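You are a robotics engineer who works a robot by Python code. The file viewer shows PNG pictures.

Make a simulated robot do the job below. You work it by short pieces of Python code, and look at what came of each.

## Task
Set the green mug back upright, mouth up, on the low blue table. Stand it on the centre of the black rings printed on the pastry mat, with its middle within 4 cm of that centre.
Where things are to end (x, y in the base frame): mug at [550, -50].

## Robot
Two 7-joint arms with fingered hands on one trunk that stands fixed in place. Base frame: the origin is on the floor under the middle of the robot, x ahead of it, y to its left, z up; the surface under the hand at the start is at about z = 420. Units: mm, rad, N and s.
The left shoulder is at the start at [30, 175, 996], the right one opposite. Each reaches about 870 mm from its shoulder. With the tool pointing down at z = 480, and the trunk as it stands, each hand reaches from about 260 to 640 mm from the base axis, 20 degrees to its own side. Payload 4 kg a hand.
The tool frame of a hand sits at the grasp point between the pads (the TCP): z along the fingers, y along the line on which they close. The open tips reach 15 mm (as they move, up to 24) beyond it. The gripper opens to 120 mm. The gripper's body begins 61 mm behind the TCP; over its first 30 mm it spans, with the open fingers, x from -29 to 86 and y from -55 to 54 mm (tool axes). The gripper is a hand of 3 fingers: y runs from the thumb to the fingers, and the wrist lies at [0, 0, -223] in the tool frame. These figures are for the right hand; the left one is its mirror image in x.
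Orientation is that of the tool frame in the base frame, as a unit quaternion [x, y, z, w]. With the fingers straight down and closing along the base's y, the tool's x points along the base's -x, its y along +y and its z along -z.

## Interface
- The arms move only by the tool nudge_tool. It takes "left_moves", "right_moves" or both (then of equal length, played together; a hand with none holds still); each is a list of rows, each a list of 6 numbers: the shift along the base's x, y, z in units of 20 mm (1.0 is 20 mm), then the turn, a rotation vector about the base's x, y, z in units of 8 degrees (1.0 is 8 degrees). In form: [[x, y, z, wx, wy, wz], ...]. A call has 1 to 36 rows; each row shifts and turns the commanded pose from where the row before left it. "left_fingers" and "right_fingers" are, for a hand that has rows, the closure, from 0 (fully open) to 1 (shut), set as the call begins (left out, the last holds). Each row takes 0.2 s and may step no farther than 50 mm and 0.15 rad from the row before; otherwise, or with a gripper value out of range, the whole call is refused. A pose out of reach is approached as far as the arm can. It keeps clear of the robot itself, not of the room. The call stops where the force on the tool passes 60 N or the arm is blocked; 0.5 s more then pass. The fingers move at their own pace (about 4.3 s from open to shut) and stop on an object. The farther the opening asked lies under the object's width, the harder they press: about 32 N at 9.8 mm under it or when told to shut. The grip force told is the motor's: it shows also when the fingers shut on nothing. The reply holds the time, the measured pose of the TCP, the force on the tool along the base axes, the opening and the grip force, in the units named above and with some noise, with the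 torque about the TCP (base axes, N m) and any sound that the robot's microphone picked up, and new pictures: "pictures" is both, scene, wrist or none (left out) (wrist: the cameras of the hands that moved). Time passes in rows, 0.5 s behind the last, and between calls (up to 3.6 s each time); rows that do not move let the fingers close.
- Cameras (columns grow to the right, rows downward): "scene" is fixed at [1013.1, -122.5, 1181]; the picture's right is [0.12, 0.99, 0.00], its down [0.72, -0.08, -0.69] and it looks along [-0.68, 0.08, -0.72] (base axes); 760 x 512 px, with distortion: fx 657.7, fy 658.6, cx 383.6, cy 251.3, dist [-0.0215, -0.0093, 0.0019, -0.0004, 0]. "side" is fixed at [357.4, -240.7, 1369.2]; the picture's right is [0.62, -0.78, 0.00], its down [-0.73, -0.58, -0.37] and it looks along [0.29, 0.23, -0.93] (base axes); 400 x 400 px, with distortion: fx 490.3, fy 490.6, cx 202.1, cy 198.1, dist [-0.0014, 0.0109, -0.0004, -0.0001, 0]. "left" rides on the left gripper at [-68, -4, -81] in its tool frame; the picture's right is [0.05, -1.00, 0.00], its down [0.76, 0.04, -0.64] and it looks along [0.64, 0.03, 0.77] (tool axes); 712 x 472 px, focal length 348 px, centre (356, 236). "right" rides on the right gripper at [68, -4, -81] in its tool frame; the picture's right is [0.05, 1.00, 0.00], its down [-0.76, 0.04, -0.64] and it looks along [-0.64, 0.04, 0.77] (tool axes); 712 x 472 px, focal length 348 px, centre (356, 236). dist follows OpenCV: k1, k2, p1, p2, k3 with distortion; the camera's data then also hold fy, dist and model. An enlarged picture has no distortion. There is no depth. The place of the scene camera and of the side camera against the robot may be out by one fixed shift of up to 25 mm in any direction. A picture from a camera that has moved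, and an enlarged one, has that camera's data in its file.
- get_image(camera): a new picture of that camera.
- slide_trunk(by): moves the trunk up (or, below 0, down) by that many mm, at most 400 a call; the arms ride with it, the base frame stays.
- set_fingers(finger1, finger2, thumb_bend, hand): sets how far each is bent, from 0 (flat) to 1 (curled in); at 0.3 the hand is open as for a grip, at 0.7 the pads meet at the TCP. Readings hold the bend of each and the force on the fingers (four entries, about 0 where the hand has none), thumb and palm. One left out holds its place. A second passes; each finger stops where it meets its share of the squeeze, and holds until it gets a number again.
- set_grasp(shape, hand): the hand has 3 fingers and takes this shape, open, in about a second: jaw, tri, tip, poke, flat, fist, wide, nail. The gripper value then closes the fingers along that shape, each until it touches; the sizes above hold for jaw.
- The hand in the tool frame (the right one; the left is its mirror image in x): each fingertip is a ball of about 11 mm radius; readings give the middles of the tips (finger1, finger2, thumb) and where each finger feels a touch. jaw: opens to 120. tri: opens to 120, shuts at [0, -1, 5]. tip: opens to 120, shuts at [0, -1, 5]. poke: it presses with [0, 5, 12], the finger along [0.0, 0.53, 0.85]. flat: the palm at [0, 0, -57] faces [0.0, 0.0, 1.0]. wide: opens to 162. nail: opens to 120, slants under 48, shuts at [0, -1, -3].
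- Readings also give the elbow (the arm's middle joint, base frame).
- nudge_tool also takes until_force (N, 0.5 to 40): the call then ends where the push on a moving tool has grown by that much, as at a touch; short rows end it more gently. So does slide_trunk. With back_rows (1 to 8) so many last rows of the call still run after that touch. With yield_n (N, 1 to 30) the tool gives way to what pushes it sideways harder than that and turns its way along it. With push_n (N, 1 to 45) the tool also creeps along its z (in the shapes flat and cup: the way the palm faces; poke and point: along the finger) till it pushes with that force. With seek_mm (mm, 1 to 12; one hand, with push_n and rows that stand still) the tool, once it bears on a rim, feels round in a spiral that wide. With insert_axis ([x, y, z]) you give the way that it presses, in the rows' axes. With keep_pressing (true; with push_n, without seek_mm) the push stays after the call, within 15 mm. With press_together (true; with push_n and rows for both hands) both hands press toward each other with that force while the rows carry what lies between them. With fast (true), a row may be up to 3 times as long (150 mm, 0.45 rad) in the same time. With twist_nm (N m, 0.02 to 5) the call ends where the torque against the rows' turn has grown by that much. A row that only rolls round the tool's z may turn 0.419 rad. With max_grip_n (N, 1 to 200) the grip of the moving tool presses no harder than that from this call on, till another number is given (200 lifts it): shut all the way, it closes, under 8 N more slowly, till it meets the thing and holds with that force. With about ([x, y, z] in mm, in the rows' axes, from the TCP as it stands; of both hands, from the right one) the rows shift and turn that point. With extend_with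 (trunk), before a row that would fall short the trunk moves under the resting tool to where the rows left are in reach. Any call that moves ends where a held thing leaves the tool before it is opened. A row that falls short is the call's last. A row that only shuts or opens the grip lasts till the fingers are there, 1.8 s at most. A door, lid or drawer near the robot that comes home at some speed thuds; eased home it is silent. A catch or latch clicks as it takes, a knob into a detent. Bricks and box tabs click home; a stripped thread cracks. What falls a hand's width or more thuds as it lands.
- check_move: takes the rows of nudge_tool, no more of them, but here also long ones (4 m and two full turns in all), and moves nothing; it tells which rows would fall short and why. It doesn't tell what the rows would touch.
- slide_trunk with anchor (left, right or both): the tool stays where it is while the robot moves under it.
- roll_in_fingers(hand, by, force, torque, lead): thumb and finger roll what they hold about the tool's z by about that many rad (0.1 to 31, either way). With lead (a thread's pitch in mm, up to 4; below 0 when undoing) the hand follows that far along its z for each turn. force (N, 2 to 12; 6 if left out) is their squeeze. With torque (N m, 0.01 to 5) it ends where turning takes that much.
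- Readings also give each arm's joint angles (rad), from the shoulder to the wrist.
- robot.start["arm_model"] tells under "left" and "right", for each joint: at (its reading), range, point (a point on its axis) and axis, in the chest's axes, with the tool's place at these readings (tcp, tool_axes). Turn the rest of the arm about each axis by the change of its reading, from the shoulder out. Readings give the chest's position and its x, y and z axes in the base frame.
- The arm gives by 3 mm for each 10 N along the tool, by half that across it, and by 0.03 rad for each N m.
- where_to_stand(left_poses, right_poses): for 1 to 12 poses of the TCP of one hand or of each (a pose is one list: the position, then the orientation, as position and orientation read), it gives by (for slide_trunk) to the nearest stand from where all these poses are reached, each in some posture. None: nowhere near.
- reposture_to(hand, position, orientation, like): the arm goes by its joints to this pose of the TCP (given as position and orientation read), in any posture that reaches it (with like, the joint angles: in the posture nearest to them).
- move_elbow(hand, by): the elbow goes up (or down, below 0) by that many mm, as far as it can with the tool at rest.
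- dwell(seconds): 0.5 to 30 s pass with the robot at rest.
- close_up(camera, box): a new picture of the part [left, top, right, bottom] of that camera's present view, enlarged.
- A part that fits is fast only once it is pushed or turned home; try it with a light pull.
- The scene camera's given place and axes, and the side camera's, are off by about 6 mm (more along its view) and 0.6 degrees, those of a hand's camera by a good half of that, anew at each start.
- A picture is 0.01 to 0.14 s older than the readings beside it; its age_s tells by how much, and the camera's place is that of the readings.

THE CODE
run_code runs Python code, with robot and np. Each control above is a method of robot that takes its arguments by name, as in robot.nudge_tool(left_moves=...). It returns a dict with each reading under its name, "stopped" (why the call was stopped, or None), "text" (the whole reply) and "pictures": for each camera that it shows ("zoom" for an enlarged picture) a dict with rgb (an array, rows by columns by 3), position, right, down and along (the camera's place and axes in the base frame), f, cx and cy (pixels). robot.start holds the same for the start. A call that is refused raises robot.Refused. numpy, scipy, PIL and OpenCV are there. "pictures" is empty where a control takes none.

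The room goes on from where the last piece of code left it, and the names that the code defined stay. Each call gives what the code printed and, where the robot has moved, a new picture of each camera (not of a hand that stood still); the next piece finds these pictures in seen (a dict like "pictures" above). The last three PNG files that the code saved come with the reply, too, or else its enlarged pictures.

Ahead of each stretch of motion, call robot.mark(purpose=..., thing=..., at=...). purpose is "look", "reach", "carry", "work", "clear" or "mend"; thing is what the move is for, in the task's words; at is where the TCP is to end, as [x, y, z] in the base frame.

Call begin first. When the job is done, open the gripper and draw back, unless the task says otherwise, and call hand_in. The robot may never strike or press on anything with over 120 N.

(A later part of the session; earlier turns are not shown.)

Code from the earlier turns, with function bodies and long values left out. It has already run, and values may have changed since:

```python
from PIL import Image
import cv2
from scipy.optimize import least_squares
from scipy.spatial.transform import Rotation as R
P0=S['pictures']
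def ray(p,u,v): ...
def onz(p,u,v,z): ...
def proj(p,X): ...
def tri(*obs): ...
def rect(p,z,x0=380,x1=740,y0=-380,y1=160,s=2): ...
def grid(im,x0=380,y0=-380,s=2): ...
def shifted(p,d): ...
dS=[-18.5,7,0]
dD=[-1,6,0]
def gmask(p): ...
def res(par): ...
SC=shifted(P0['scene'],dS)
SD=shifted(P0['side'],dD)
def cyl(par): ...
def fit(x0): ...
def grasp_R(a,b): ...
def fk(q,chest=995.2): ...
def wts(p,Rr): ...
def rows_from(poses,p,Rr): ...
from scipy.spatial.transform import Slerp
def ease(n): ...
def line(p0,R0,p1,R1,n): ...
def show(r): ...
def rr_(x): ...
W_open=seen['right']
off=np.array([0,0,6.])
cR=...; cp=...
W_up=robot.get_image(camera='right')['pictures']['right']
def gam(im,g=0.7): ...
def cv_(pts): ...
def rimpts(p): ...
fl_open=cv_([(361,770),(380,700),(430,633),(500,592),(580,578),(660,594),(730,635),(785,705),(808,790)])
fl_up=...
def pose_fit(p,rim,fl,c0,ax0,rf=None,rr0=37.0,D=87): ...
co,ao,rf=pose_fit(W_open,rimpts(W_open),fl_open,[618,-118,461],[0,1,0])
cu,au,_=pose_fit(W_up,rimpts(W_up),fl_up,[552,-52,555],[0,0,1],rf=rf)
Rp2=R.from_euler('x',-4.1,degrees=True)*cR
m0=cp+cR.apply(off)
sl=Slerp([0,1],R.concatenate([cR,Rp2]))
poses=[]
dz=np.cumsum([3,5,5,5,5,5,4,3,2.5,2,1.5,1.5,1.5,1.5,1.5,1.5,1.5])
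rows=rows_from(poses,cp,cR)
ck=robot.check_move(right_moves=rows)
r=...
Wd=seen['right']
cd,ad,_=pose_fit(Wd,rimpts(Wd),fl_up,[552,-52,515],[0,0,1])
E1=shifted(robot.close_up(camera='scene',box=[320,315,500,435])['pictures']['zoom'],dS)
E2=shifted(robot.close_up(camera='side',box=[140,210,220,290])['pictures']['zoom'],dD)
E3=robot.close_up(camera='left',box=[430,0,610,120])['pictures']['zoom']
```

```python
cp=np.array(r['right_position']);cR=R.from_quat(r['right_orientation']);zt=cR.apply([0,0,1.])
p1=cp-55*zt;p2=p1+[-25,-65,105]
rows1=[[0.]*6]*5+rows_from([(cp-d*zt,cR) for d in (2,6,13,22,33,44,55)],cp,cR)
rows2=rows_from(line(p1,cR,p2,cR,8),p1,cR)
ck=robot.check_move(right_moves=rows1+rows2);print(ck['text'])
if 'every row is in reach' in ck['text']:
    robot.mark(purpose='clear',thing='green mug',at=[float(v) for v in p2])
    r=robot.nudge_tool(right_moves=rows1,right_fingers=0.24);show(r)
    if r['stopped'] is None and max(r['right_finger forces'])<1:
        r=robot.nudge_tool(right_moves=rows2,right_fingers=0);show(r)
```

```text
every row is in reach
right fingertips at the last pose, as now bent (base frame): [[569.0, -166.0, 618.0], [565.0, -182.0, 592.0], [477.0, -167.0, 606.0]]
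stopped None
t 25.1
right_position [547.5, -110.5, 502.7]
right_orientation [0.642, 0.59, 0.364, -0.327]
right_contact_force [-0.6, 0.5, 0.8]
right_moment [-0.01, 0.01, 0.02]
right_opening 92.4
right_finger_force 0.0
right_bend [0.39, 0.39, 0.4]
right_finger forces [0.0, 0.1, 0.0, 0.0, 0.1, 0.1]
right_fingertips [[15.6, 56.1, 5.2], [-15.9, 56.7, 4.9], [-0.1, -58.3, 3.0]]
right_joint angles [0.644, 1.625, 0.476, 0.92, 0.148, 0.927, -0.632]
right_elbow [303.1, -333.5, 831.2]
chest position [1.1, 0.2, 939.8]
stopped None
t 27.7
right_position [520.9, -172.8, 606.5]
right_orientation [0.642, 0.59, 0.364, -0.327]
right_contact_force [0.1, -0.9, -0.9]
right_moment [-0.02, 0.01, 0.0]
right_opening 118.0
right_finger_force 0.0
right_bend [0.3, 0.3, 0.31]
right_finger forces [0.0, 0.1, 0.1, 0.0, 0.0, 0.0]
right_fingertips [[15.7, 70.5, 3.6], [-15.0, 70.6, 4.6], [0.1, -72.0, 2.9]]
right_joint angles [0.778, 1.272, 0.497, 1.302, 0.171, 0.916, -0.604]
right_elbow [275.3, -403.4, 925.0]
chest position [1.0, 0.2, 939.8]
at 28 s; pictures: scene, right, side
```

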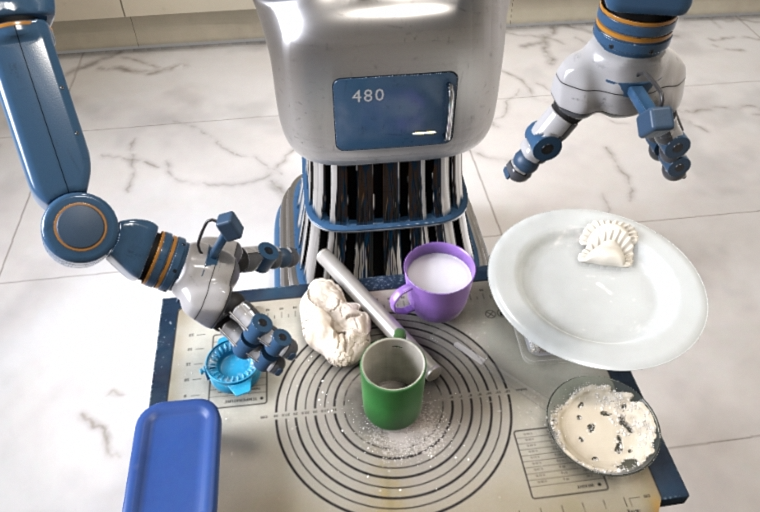

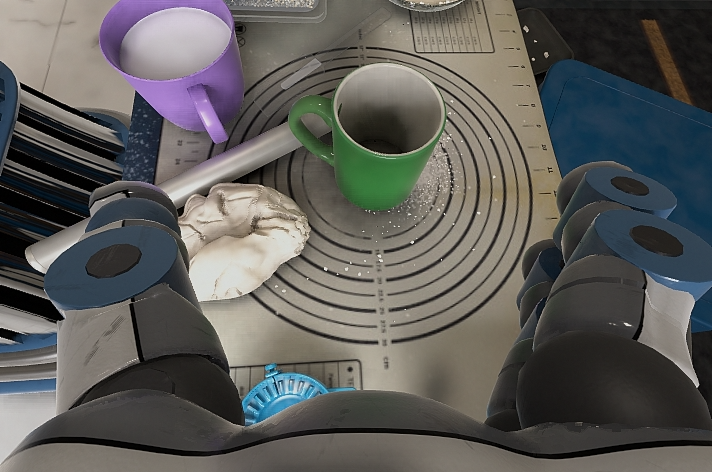

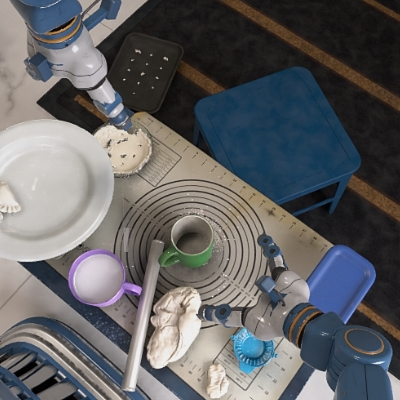

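```python
print(tri((SC,393,363),(SD,192,235)))
Wf=seen['right'];q=np.array([onz(Wf,u,v,516) for u,v in [(334,108),(446,110),(389,62),(390,156)]]);print(q,q[:2,0].mean(),q[2:,1].mean())
d=np.abs(seen['scene']['rgb'].astype(int)-P0['scene']['rgb'].astype(int)).astype(np.uint8);Image.fromarray(np.clip(d.astype(int)*2,0,255).astype(np.uint8)).save('a.png')
```

```text
(array([553.1, -53. , 518.4]), [0.8, 0.8])
[[519.77 -53.72 516.  ]
 [594.87 -56.51 516.  ]
 [559.89 -15.48 516.  ]
 [553.67 -90.79 516.  ]] 557.3190150244407 -53.13400485880484
at 28 s; pictures: a.png
```

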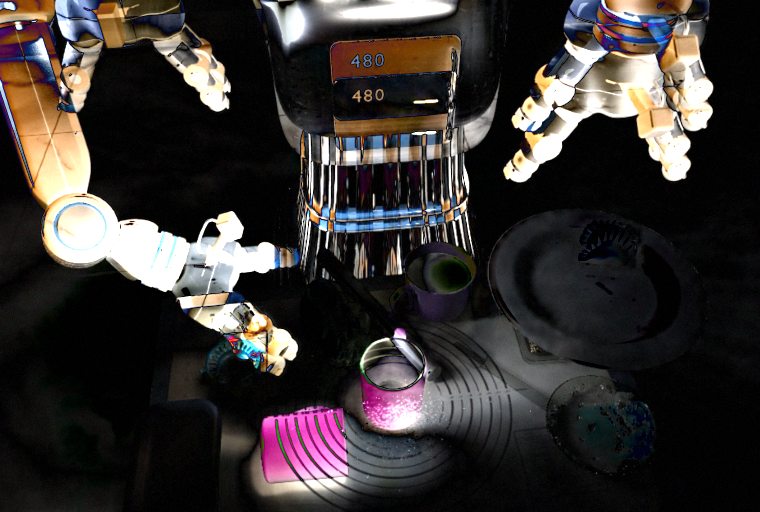

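Request:
hand_in()

```text
Handed in.
```

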